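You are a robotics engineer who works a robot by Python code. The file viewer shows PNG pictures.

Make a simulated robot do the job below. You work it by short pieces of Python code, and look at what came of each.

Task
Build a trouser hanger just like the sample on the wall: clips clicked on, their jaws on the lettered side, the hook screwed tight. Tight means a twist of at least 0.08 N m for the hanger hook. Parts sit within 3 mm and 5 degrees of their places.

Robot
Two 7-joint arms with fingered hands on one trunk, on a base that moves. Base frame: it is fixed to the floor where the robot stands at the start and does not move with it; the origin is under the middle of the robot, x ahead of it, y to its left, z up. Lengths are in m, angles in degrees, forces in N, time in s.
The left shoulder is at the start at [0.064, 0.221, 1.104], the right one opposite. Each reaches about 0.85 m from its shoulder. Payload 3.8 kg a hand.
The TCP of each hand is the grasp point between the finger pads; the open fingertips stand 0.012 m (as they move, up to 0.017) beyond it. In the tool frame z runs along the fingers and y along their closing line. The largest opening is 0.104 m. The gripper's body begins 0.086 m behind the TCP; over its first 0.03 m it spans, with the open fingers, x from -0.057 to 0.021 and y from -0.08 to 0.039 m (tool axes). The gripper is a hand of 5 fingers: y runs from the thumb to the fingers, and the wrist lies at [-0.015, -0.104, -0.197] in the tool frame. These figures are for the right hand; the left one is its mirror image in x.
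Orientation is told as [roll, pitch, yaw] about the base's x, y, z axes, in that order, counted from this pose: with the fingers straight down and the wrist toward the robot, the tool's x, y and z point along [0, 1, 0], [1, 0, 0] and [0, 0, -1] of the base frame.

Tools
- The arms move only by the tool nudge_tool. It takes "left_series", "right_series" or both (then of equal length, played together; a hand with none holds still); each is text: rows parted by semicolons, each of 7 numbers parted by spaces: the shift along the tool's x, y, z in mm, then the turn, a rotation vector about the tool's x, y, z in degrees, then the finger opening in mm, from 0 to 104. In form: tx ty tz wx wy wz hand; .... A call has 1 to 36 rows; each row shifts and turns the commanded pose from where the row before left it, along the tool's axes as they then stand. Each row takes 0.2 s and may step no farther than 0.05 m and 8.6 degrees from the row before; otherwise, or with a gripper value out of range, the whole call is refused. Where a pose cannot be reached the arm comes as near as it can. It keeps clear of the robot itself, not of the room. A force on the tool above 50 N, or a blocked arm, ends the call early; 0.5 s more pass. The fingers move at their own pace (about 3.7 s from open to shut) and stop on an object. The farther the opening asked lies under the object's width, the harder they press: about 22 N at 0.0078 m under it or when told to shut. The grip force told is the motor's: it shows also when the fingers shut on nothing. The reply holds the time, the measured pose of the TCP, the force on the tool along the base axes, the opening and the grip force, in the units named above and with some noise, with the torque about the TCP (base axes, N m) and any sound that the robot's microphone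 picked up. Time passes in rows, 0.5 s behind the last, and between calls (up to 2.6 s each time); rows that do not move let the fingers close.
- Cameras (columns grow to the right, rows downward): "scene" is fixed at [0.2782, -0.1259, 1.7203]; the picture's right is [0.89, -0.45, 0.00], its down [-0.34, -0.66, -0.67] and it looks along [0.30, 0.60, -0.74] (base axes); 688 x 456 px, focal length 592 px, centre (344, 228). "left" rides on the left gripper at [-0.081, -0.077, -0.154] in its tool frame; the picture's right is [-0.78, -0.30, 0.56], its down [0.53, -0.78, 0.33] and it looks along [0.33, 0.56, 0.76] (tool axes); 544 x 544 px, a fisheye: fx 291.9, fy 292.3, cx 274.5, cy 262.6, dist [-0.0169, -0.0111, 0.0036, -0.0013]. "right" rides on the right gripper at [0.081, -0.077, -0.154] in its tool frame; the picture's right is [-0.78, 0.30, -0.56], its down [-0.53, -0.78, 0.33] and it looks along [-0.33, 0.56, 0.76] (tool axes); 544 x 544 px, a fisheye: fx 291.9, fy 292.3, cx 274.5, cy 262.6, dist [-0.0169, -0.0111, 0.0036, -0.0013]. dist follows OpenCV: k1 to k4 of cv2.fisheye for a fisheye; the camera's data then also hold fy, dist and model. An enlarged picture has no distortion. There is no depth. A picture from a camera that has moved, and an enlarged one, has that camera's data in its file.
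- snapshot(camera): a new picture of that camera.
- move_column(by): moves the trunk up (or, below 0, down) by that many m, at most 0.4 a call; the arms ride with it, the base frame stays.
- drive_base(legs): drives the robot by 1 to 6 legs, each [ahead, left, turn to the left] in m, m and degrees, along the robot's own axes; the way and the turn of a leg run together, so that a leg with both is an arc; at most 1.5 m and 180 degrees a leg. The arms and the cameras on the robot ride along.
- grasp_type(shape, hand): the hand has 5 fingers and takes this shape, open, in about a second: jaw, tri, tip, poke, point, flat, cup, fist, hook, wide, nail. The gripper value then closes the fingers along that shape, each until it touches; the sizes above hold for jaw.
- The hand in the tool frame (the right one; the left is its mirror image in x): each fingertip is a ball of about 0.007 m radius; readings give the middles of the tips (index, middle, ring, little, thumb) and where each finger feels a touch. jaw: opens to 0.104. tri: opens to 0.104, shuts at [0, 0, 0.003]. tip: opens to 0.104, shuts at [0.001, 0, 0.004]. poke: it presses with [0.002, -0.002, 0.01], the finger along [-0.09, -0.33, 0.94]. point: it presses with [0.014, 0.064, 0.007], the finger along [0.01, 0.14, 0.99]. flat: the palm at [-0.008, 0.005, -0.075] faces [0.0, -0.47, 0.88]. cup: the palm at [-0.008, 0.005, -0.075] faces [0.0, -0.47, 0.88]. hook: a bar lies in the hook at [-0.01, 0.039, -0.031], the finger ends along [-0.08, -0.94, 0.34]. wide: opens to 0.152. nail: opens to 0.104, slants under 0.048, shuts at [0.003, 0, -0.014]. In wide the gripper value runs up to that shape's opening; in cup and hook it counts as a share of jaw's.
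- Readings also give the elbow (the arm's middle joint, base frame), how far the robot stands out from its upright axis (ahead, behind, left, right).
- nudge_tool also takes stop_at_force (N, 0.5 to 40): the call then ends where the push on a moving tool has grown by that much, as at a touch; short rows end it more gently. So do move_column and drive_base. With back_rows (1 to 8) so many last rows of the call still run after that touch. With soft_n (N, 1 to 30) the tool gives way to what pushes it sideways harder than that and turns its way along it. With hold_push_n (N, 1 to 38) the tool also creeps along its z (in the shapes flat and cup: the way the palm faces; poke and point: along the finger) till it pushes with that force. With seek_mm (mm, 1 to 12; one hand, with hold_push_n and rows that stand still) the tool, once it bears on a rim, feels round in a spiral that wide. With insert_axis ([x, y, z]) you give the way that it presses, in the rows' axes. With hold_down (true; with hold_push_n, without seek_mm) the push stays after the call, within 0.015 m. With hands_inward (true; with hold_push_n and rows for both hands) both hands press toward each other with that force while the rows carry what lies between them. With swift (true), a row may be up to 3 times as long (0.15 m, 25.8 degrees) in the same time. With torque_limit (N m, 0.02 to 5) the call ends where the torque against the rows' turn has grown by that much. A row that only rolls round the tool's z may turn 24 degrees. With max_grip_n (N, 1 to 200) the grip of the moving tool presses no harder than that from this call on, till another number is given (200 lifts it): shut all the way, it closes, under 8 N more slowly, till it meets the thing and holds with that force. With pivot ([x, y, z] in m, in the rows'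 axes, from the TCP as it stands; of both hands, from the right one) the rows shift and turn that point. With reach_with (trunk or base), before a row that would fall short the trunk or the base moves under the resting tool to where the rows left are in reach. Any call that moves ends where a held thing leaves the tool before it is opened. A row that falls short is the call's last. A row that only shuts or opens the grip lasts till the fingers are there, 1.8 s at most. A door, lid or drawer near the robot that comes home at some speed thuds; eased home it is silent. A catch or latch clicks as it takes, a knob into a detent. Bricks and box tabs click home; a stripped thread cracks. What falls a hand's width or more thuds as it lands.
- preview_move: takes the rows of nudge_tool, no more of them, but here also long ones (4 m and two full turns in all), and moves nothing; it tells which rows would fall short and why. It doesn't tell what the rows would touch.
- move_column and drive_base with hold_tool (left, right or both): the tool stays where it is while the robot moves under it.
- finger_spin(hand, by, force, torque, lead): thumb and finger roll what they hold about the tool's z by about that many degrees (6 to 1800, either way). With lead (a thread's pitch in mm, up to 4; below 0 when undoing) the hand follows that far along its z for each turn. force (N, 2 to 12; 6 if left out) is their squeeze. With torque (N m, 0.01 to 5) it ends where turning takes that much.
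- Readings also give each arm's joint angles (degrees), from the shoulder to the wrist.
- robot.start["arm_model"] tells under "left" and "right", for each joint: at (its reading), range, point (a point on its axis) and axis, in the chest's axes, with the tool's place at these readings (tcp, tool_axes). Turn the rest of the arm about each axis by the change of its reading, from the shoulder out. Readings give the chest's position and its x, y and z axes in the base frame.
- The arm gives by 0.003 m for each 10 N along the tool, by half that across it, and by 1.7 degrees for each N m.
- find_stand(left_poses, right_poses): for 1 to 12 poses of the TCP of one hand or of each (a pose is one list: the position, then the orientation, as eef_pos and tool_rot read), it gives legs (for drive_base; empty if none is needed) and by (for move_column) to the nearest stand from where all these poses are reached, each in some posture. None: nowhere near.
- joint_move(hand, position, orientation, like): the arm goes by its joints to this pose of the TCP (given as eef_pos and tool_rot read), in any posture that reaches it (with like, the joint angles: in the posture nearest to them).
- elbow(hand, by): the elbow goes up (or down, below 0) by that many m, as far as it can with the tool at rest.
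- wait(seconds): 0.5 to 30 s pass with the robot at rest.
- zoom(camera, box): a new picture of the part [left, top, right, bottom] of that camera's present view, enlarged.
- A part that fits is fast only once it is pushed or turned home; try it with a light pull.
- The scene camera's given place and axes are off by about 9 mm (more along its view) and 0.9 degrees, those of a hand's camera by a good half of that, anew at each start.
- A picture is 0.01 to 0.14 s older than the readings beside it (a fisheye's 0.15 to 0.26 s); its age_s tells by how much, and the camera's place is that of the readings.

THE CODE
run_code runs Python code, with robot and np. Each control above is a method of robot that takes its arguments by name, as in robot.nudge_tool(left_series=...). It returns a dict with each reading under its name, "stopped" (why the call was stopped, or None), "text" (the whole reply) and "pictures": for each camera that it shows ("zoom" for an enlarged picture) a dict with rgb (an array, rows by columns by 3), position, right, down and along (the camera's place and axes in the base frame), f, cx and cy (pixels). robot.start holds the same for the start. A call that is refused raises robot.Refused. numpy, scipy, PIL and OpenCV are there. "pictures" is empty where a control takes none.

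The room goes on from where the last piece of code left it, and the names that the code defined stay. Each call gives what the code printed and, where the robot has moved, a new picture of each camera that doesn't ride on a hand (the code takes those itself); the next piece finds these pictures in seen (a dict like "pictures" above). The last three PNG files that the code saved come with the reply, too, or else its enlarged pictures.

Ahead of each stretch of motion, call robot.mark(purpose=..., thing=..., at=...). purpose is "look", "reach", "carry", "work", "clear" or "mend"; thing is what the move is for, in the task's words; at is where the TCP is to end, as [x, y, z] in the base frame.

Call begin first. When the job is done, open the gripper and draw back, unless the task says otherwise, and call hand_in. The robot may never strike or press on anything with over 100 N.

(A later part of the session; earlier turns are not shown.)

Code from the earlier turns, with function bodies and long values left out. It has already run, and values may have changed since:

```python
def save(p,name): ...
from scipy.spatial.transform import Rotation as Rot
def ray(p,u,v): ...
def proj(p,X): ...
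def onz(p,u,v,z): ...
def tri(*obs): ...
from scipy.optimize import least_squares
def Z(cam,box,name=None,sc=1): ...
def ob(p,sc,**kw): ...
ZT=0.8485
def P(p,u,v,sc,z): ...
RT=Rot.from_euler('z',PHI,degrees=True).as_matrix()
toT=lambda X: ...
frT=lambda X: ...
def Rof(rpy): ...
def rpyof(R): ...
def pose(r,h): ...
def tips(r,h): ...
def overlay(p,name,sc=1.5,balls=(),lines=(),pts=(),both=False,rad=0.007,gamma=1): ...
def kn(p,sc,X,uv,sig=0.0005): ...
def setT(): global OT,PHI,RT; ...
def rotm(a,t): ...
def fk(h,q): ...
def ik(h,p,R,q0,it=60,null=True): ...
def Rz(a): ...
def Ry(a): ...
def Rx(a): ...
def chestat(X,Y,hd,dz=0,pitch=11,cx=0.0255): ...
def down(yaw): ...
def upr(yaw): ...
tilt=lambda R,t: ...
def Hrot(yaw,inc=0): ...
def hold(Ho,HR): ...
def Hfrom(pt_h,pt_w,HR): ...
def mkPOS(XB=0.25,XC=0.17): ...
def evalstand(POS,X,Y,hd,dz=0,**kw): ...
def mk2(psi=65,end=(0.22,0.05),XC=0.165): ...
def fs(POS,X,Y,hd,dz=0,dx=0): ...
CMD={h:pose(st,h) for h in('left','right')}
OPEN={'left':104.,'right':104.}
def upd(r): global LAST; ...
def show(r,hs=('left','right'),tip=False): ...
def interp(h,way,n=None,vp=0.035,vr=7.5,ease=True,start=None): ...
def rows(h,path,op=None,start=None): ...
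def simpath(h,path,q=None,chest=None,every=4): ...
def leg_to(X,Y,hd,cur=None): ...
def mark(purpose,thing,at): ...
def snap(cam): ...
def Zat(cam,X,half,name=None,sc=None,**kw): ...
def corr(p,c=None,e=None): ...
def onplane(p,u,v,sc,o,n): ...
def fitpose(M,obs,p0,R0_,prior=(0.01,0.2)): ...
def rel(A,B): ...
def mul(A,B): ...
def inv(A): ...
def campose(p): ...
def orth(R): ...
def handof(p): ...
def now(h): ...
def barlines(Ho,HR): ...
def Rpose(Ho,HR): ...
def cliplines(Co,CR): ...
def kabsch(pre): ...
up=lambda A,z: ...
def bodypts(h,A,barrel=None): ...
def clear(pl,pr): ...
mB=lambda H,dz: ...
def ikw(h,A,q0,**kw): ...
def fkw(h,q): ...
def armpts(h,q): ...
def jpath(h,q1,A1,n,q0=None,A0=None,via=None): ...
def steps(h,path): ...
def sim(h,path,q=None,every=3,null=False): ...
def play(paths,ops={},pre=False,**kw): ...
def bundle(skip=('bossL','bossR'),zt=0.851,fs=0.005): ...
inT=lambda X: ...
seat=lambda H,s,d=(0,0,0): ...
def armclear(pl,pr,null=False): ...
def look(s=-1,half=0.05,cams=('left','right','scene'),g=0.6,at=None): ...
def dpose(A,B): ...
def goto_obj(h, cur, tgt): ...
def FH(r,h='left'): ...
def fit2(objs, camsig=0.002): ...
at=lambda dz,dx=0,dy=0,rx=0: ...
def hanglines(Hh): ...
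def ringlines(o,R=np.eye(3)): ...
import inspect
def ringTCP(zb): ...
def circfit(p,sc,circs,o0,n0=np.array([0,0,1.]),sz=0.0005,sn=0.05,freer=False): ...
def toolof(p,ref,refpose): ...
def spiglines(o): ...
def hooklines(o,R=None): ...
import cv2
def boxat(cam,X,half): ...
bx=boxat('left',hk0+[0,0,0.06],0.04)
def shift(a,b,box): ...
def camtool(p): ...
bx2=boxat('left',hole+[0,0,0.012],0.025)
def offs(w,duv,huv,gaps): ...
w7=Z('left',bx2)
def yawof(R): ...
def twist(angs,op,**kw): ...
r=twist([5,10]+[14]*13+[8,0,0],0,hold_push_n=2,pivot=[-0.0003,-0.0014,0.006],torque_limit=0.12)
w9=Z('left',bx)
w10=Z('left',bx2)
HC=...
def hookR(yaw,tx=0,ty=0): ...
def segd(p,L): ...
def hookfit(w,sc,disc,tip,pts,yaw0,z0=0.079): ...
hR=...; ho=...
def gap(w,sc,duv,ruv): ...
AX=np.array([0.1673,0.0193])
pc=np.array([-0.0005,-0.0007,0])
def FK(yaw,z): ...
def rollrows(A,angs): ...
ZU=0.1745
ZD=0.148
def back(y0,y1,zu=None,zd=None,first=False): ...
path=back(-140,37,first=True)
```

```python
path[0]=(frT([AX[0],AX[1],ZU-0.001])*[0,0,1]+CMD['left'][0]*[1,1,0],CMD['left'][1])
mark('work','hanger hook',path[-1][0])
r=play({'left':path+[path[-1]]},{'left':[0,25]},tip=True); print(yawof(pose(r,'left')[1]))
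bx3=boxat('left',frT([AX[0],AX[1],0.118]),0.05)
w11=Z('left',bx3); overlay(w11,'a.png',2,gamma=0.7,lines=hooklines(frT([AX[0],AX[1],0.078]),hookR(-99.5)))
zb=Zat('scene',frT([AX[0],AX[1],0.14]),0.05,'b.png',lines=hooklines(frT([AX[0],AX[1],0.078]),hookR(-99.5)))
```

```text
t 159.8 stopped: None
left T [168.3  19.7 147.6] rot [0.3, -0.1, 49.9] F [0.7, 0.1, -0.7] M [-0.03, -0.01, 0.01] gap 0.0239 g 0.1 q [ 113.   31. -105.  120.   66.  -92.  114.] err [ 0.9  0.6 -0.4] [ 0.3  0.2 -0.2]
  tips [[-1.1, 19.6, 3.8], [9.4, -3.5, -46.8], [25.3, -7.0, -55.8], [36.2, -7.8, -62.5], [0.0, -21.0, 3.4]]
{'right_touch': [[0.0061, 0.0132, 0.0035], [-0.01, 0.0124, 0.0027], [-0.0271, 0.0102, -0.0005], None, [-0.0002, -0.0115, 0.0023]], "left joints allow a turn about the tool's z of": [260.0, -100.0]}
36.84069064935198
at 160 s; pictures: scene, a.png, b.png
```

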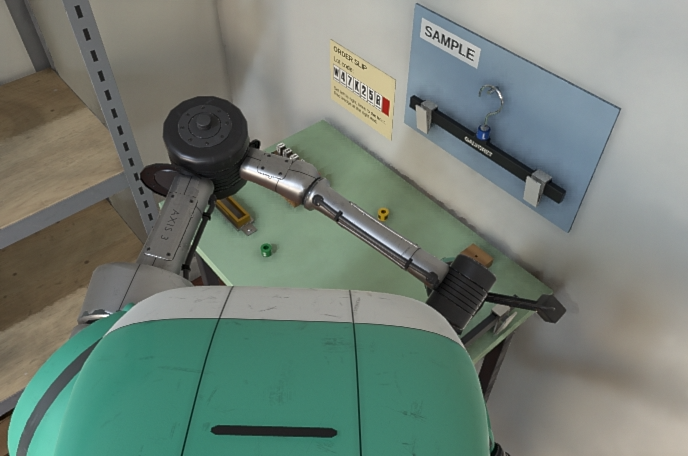

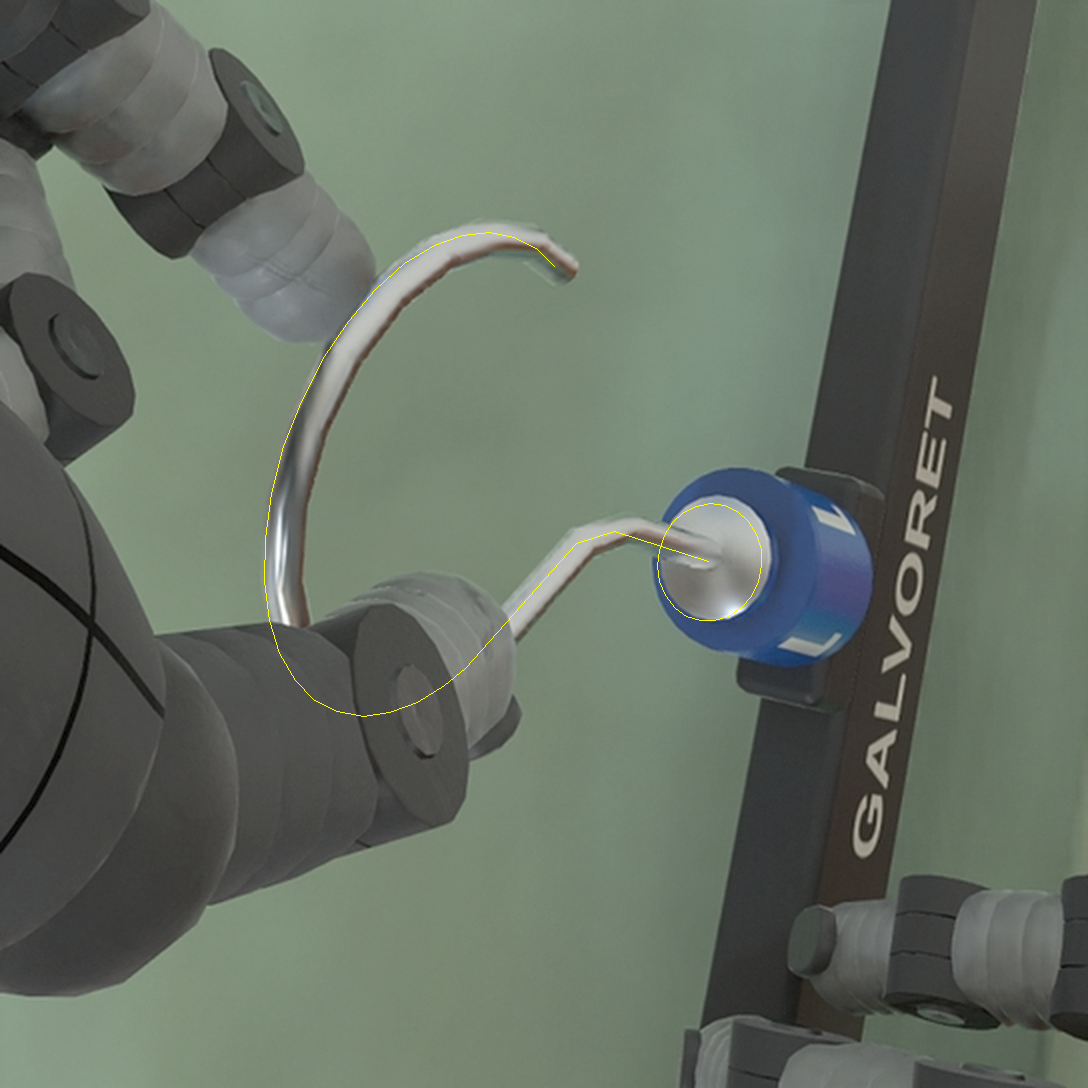

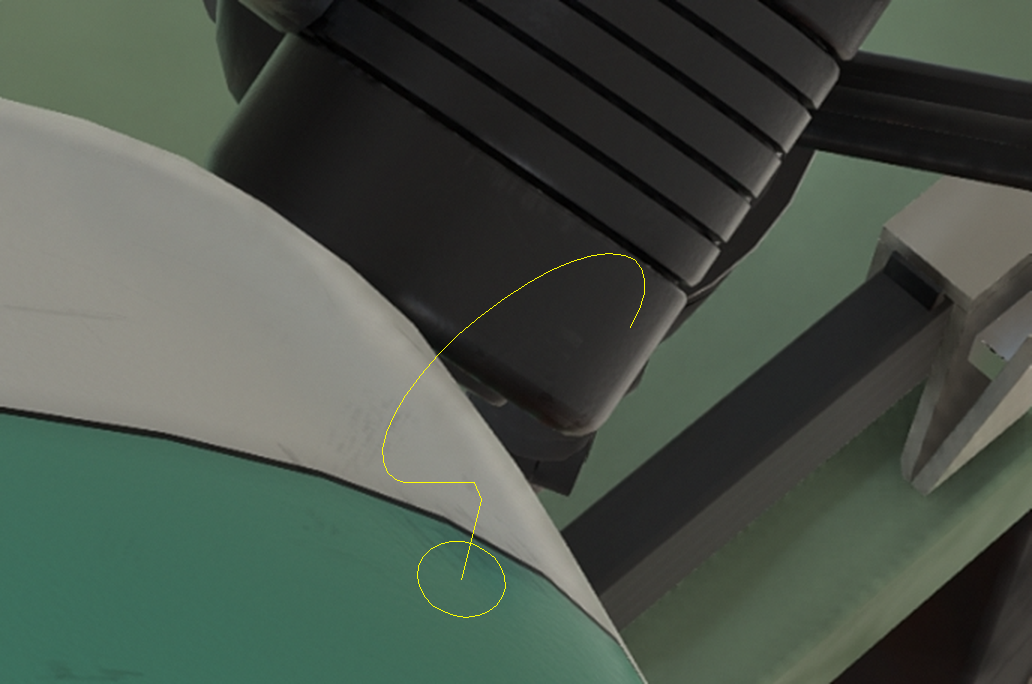

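```python
bx4=boxat('left',frT([AX[0],AX[1],0.07]),0.025); g0=Z('left',bx4)
AX=np.array([0.1668,0.0175])
def fwd(y1,rate=16,zd=None):
    y0=yawof(CMD['left'][1]); c=frT([AX[0],AX[1],zd or ZD]); p=[(c,down(y0-8))]
    tot=y0-8-y1; n=int(np.ceil(tot/rate+0.5)); w=np.ones(n); w[-1]=0.5; return p+rollrows(p[-1],tot*w/w.sum())
path=fwd(-138,14)
r=play({'left':path},{'left':25},tip=True,torque_limit=0.08); print(yawof(pose(r,'left')[1])); show(r,('right',))
w12=Z('left',bx3); overlay(w12,'a.png',2,gamma=0.7,lines=hooklines(frT([AX[0],AX[1],0.078]),hookR(yawof(pose(r,'left')[1])-116)))
g1=Z('left',bx4); overlay(g1,'b.png',2,gamma=0.7); overlay(g0,'c.png',2,gamma=0.7)
```

```text
t 163.1 stopped: None
left T [166.5  17.3 147. ] rot [-0.3, 0.2, -125.0] F [-0.7, -0.1, 0.2] M [-0.02, -0.02, 0.04] gap 0.0251 g 0.0 q [ 98.  28. -93.  78. 129. -95. -98.] err [-0.2 -0.2 -1. ] [ 0.3  0.1 -0.1]
  tips [[0.2, 19.5, 3.7], [9.4, -3.5, -46.8], [25.3, -7.0, -55.8], [36.2, -7.8, -62.5], [0.0, -21.0, 3.4]]
{'left_touch': [[-0.0058, 0.017, 0.0045], None, None, None, [0.007, -0.0194, 0.0003]], 'right_touch': [[0.0059, 0.0124, 0.0037], [-0.0105, 0.0121, 0.0034], [-0.0269, 0.0113, 0.0003], None, [0.0003, -0.0113, 0.0018]], "left joints allow a turn about the tool's z of": [80.0, -250.0]}
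-138.05930935064805
t 163.1 stopped: None
right T [85.4 14.2 36.2] rot [-108.9, -85.3, -143.4] F [0.2, 0.2, 1.2] M [-0.05, -0.04, -0.06] gap 0.0202 g 21.9 q [ 48.  28. -97.  73.  32.  79.  15.] err [-1.3 -1.3  2.5] [-0.3 -0.3 -0.2]
{'left_touch': [[-0.0058, 0.017, 0.0045], None, None, None, [0.007, -0.0194, 0.0003]], 'right_touch': [[0.0059, 0.0124, 0.0037], [-0.0105, 0.0121, 0.0034], [-0.0269, 0.0113, 0.0003], None, [0.0003, -0.0113, 0.0018]], "left joints allow a turn about the tool's z of": [80.0, -250.0]}
at 163 s; pictures: scene, a.png, b.png, c.png
```

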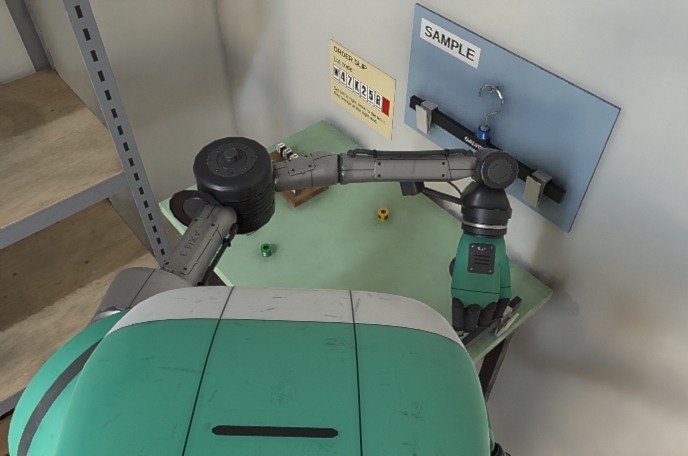

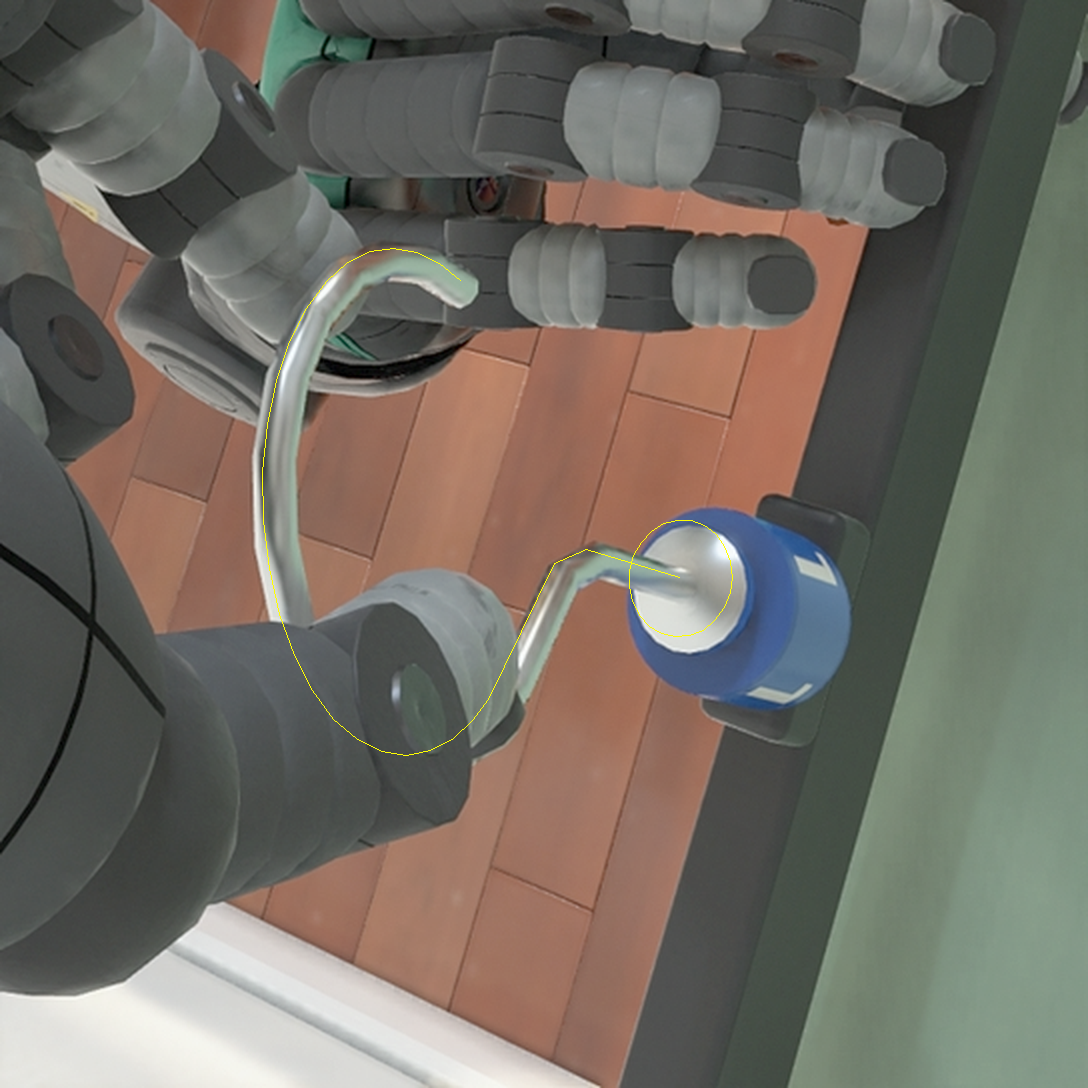

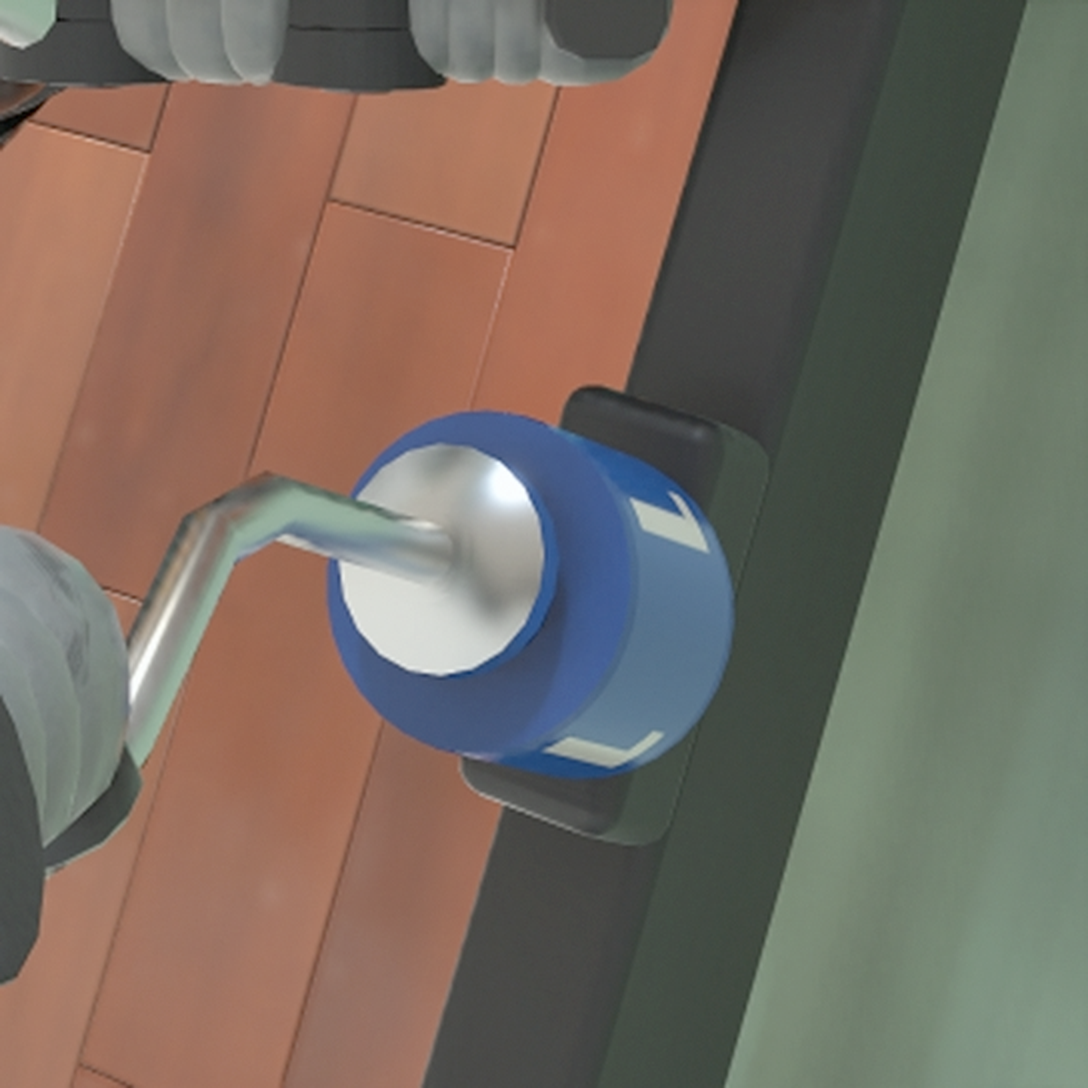

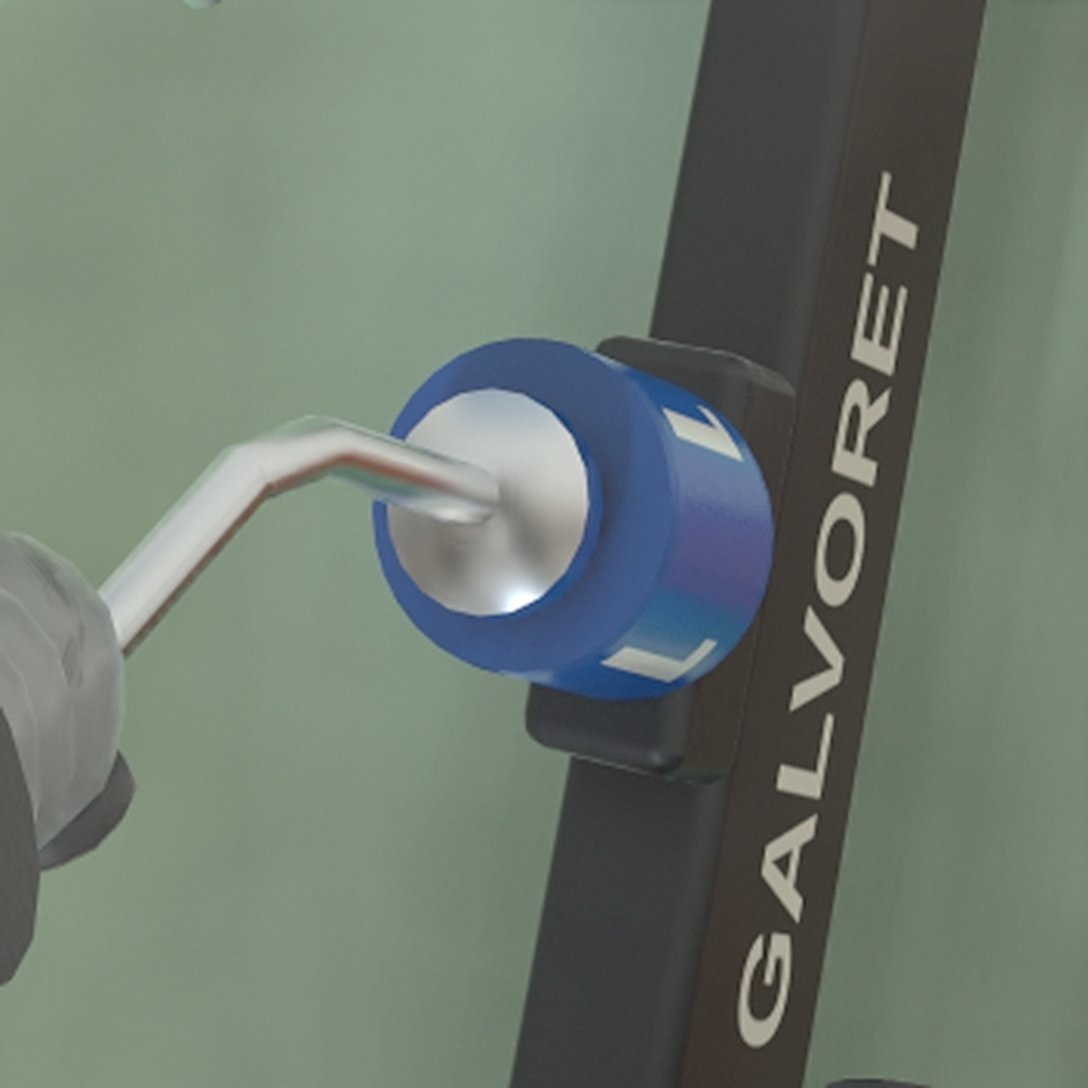

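```python
from scipy.spatial import ConvexHull
def gapauto(w,name=None):
    q=corr(w); a=cv2.resize(w['rgb'],None,fx=2,fy=2,interpolation=cv2.INTER_CUBIC).astype(float); a=cv2.GaussianBlur(a,(0,0),1)
    bl=(a[...,2]-a[...,0])/(a[...,2]+a[...,0]+10)>0.2
    n,lab,stt,_=cv2.connectedComponentsWithStats(bl.astype(np.uint8)); k=1+np.argmax(stt[1:,4]); m=(lab==k).astype(np.uint8)
    cs,_=cv2.findContours(m,cv2.RETR_LIST,cv2.CHAIN_APPROX_NONE); pts=np.vstack([c[:,0] for c in cs]).astype(float)+0.5
    hull=cv2.convexHull(pts.astype(np.float32)); dh=np.array([cv2.pointPolygonTest(hull,(float(x),float(y)),True) for x,y in pts])
    outer=pts[dh<2][::6]; inner=pts[dh>5][::3]
    T=np.linspace(0,2*np.pi,73)
    def circ(o,r): return np.array([proj(q,o+r*np.array([np.cos(t),np.sin(t),0]))*2 for t in T])
    c0=pts.mean(0); o0=P(w,c0[0],c0[1],2,ZT+0.072); o0[2]=ZT+0.0743
    def sd(Pn,L):
        h=ConvexHull(L); return (Pn@h.equations[:,:2].T+h.equations[:,2]).max(1)
    s=least_squares(lambda x:sd(outer,np.vstack([circ(o0+[x[0],x[1],0],x[2]),circ(o0+[x[0],x[1],-0.016],x[2])])),[0,0,0.0105],x_scale=0.001,loss='cauchy',f_scale=2); o=o0+[s.x[0],s.x[1],0]
    d=o-q['position']; d[2]=0; d/=np.linalg.norm(d); e=np.array([-d[1],d[0],0])
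    f=lambda x:sd(inner,circ(o+e*x[0]+[0,0,x[1]],x[2]))
    s2=least_squares(f,[0,0.004,0.007],x_scale=0.001,loss='soft_l1',f_scale=3); s2=least_squares(f,s2.x,x_scale=0.001,loss='cauchy',f_scale=1.5)
    if name: overlay(w,name,2,gamma=0.7,lines=ringlines(o-[0,0,0.016])[:2]+[[o+e*s2.x[0]+[s2.x[2]*np.cos(t),s2.x[2]*np.sin(t),s2.x[1]] for t in T]])
    print('ring',np.round(toT(o)*1000,1),'r %.2f'%(s.x[2]*1000),'disc side %.2f h %.2f r %.2f'%tuple(s2.x*1000)); return s2.x[1]
for w in (w7,w10,g0): gapauto(w)
gapauto(g1,'a.png')
```

```text
ring [168.   21.3  74.3] r 10.48 disc side 0.14 h -2.78 r 10.54
ring [166.2  18.4  74.3] r 10.51 disc side -0.09 h -10.89 r 10.51
ring [168.4  18.4  74.3] r 10.26 disc side -0.05 h -5.75 r 11.66
ring [168.2  20.   74.3] r 10.44 disc side -0.07 h -11.25 r 10.39
at 163 s; pictures: a.png
```

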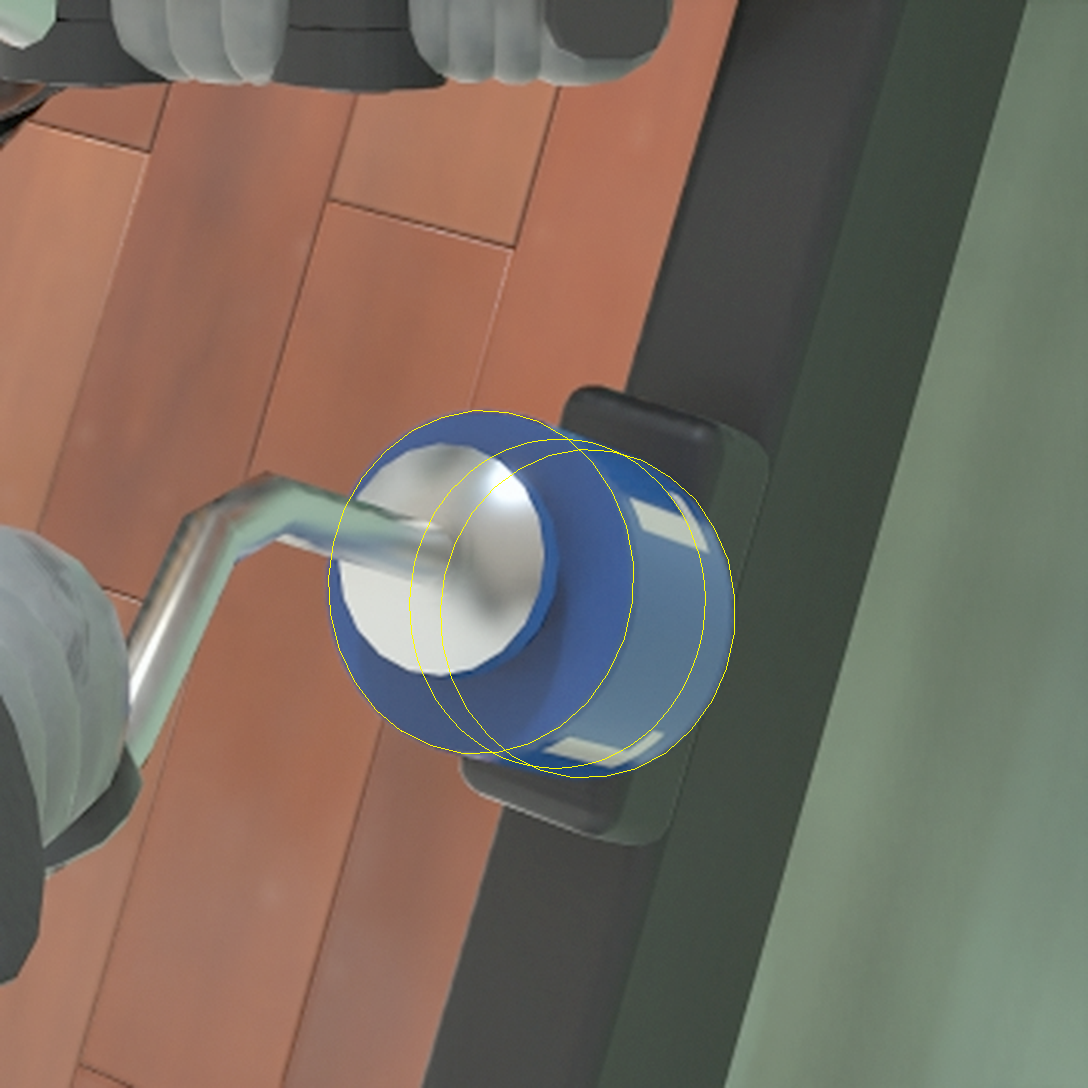

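```python
src=inspect.getsource(gapauto).replace("    f=lambda x:sd(inner","    inner=inner[abs(sd(inner,circ(o+[0,0,0.0045],0.007)))<24]\n    f=lambda x:sd(inner").replace("f=lambda x:sd(inner,circ(o+e*x[0]+[0,0,x[1]],x[2]))","f=lambda x:np.r_[sd(inner,circ(o+e*x[0]+[0,0,x[1]],x[2])),np.full(20,(x[2]-0.007)*5000)]")
exec(src)
for w in (w7,w10,g0): gapauto(w)
gapauto(g1,'a.png')
```

```text
ring [168.   21.3  74.3] r 10.48 disc side 0.74 h 4.89 r 7.09
ring [166.2  18.4  74.3] r 10.51 disc side -0.45 h 6.56 r 7.00
ring [168.4  18.4  74.3] r 10.26 disc side 0.53 h 4.19 r 6.92
ring [168.2  20.   74.3] r 10.44 disc side -0.58 h 5.65 r 7.01
at 163 s; pictures: a.png
```

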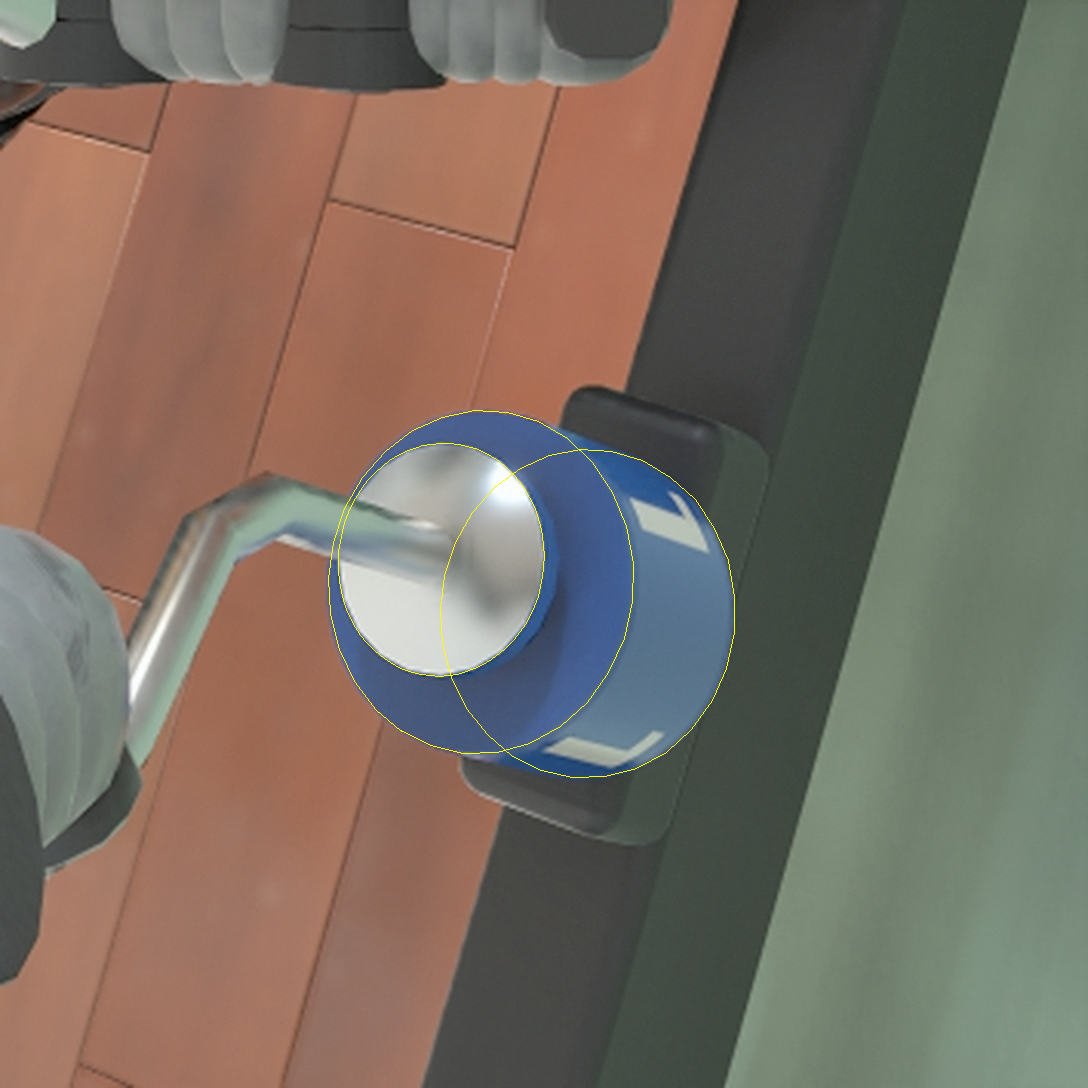

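```python
AX=np.array([0.1672,0.0178]); ZD=0.147; ZU=0.173
path=back(-138,60)
r=play({'left':path},{'left':25}); print(yawof(pose(r,'left')[1]))
g2=Z('left',bx4); gapauto(g2)
if not r['stopped']:
    r=play({'left':fwd(-138,14)},{'left':25},tip=True,torque_limit=0.06); print(yawof(pose(r,'left')[1])); show(r,('right',))
w12=Z('left',bx3); overlay(w12,'a.png',2,gamma=0.7,lines=hooklines(frT([AX[0],AX[1],0.077]),hookR(yawof(pose(r,'left')[1])-116)))
g3=Z('left',bx4); gapauto(g3,'b.png')
```

```text
t 166.5 stopped: None
left T [167.1  18.6 146.4] rot [0.4, -0.3, 72.9] F [-0.1, 0.0, 0.1] M [-0.01, 0.0, -0.01] gap 0.0251 g 0.0 q [ 117.   21. -109.  111.   78.  -99.  134.] err [-0.3  0.8 -0.6] [ 0.4  0.3 -0.2]
{'right_touch': [[0.0057, 0.0131, 0.0033], [-0.0101, 0.0126, 0.0026], [-0.0275, 0.0106, 0.0], None, [-0.0001, -0.0113, 0.0023]], "left joints allow a turn about the tool's z of": [280.0, -50.0]}
59.84069064935199
ring [168.2  21.2  74.3] r 10.57 disc side 0.65 h 4.67 r 7.07
t 170.1 stopped: None
left T [166.   17.5 146.2] rot [-0.3, 0.4, -125.2] F [-1.1, 0.0, 0.2] M [0.01, 0.03, 0.01] gap 0.0247 g 0.1 q [100.  27. -96.  78. 130. -94. -99.] err [-1.1 -0.5 -0.8] [ 0.5  0.  -0.3]
  tips [[-0.3, 19.3, 3.5], [9.4, -3.5, -46.8], [25.3, -7.0, -55.8], [36.2, -7.8, -62.5], [0.0, -21.0, 3.4]]
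{'left_touch': [[-0.0061, 0.0176, 0.004], None, None, None, [0.0065, -0.0197, 0.0009]], 'right_touch': [[0.0058, 0.0127, 0.0031], [-0.0097, 0.0119, 0.003], [-0.0282, 0.0113, 0.001], None, [-0.0002, -0.0104, 0.0023]], "left joints allow a turn about the tool's z of": [80.0, -250.0]}
-138.25930935064804
t 170.1 stopped: None
right T [85.6 14.2 36.4] rot [-110.2, -85.3, -142.1] F [0.3, 0.3, 1.8] M [-0.03, 0.02, -0.04] gap 0.0198 g 22.2 q [ 48.  28. -97.  73.  32.  79.  15.] err [-1.2 -1.2  2.7] [-0.2 -0.2 -0.2]
{'left_touch': [[-0.0061, 0.0176, 0.004], None, None, None, [0.0065, -0.0197, 0.0009]], 'right_touch': [[0.0058, 0.0127, 0.0031], [-0.0097, 0.0119, 0.003], [-0.0282, 0.0113, 0.001], None, [-0.0002, -0.0104, 0.0023]], "left joints allow a turn about the tool's z of": [80.0, -250.0]}
ring [167.6  18.5  74.3] r 10.49 disc side -0.58 h 5.63 r 6.99
at 170 s; pictures: scene, a.png, b.png
```

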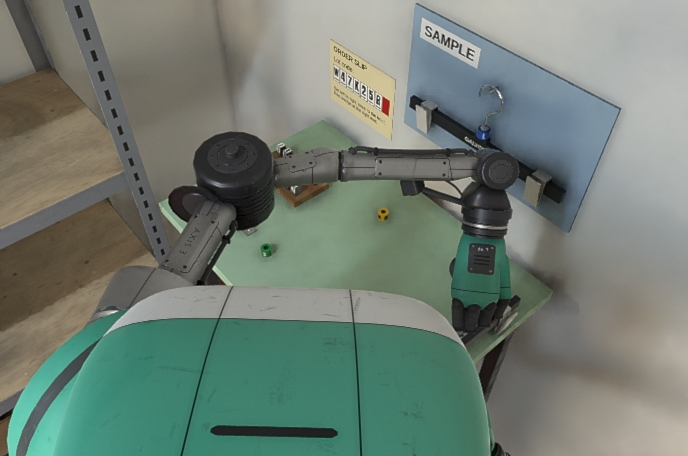

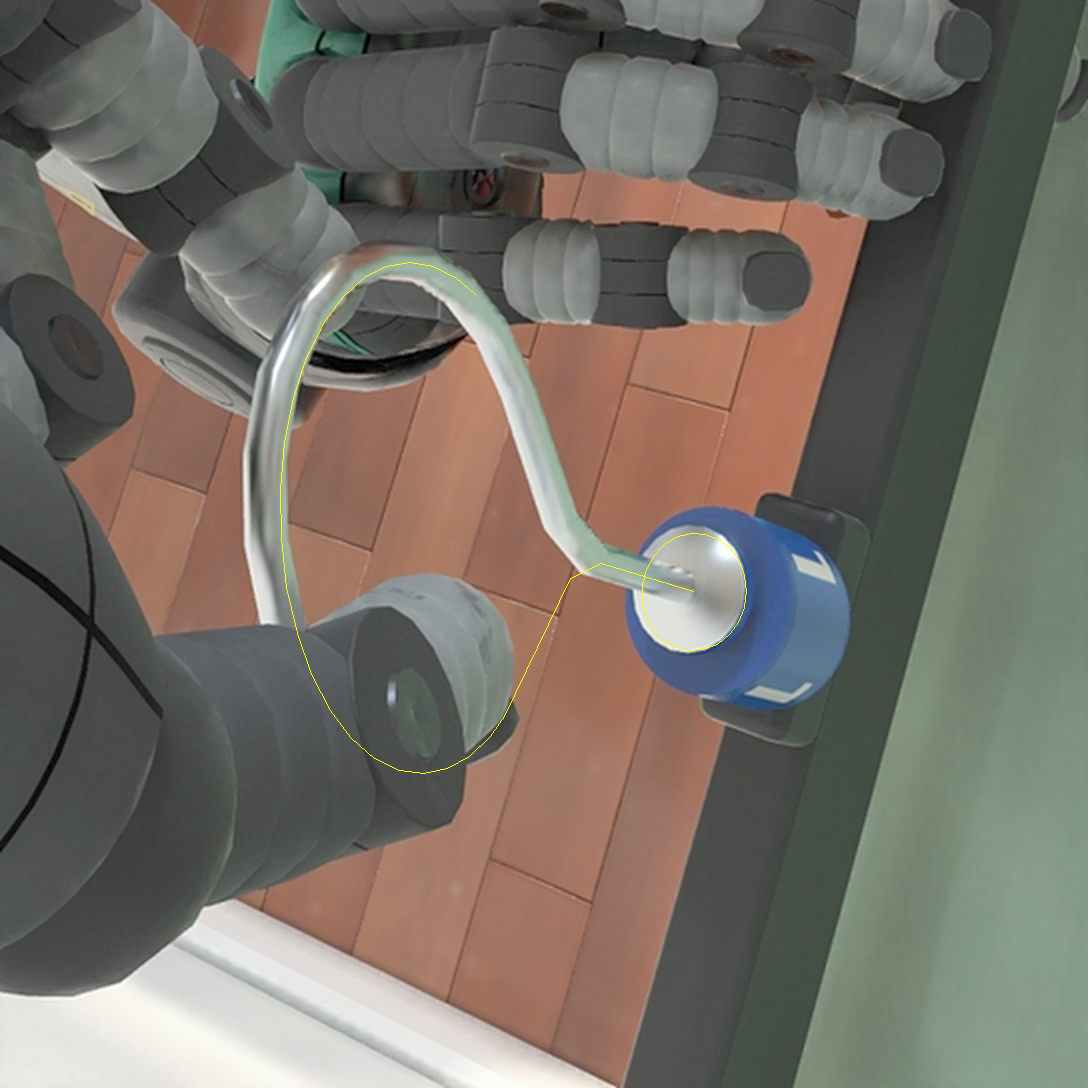

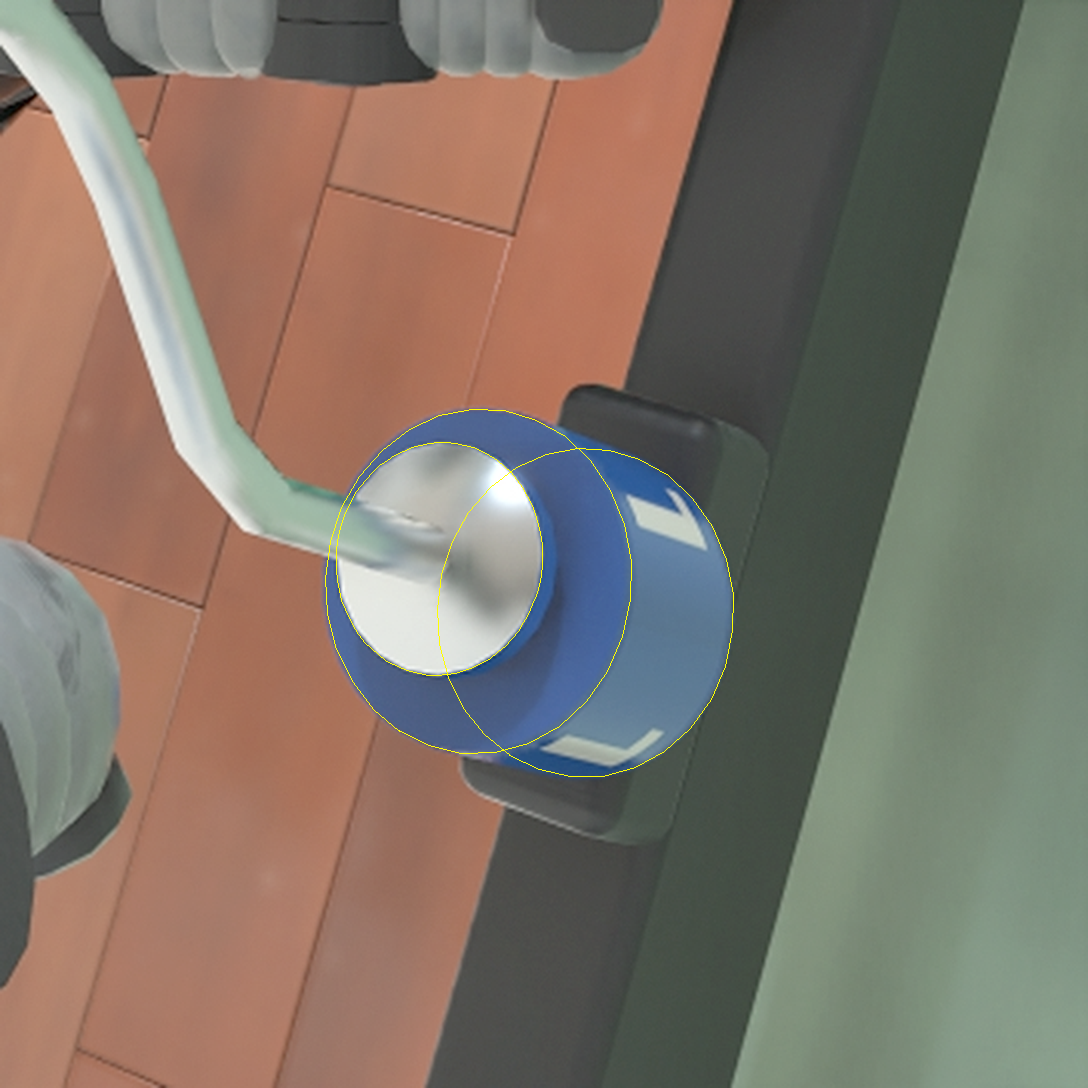

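```python
path=back(-138,60)
r=play({'left':path+[path[-1]]},{'left':25}); print(yawof(pose(r,'left')[1]))
g4=Z('left',bx4); gapauto(g2,'a.png'); gapauto(g4,'b.png')
w13=Z('left',bx3); overlay(w13,'c.png',2,gamma=0.7,lines=hooklines(frT([0.1682,0.0208,0.079]),hookR(-74)))
```

```text
t 173.4 stopped: None
left T [166.1  18.5 145.5] rot [0.1, -0.2, 72.6] F [-0.1, 0.3, -0.5] M [0.01, 0.0, 0.02] gap 0.0243 g 0.2 q [ 121.   20. -114.  112.   81.  -95.  135.] err [-1.2  0.5 -1.5] [ 0.2  0.  -0.5]
{'right_touch': [[0.0056, 0.0136, 0.0036], [-0.0111, 0.0124, 0.0029], [-0.0269, 0.0108, 0.0012], None, [0.0003, -0.0108, 0.0028]], "left joints allow a turn about the tool's z of": [280.0, -80.0]}
59.54069064935199
ring [168.2  21.2  74.3] r 10.57 disc side 0.65 h 4.67 r 7.07
ring [167.1  21.3  74.3] r 10.52 disc side 0.64 h 4.21 r 7.05
at 173 s; pictures: scene, a.png, b.png, c.png
```

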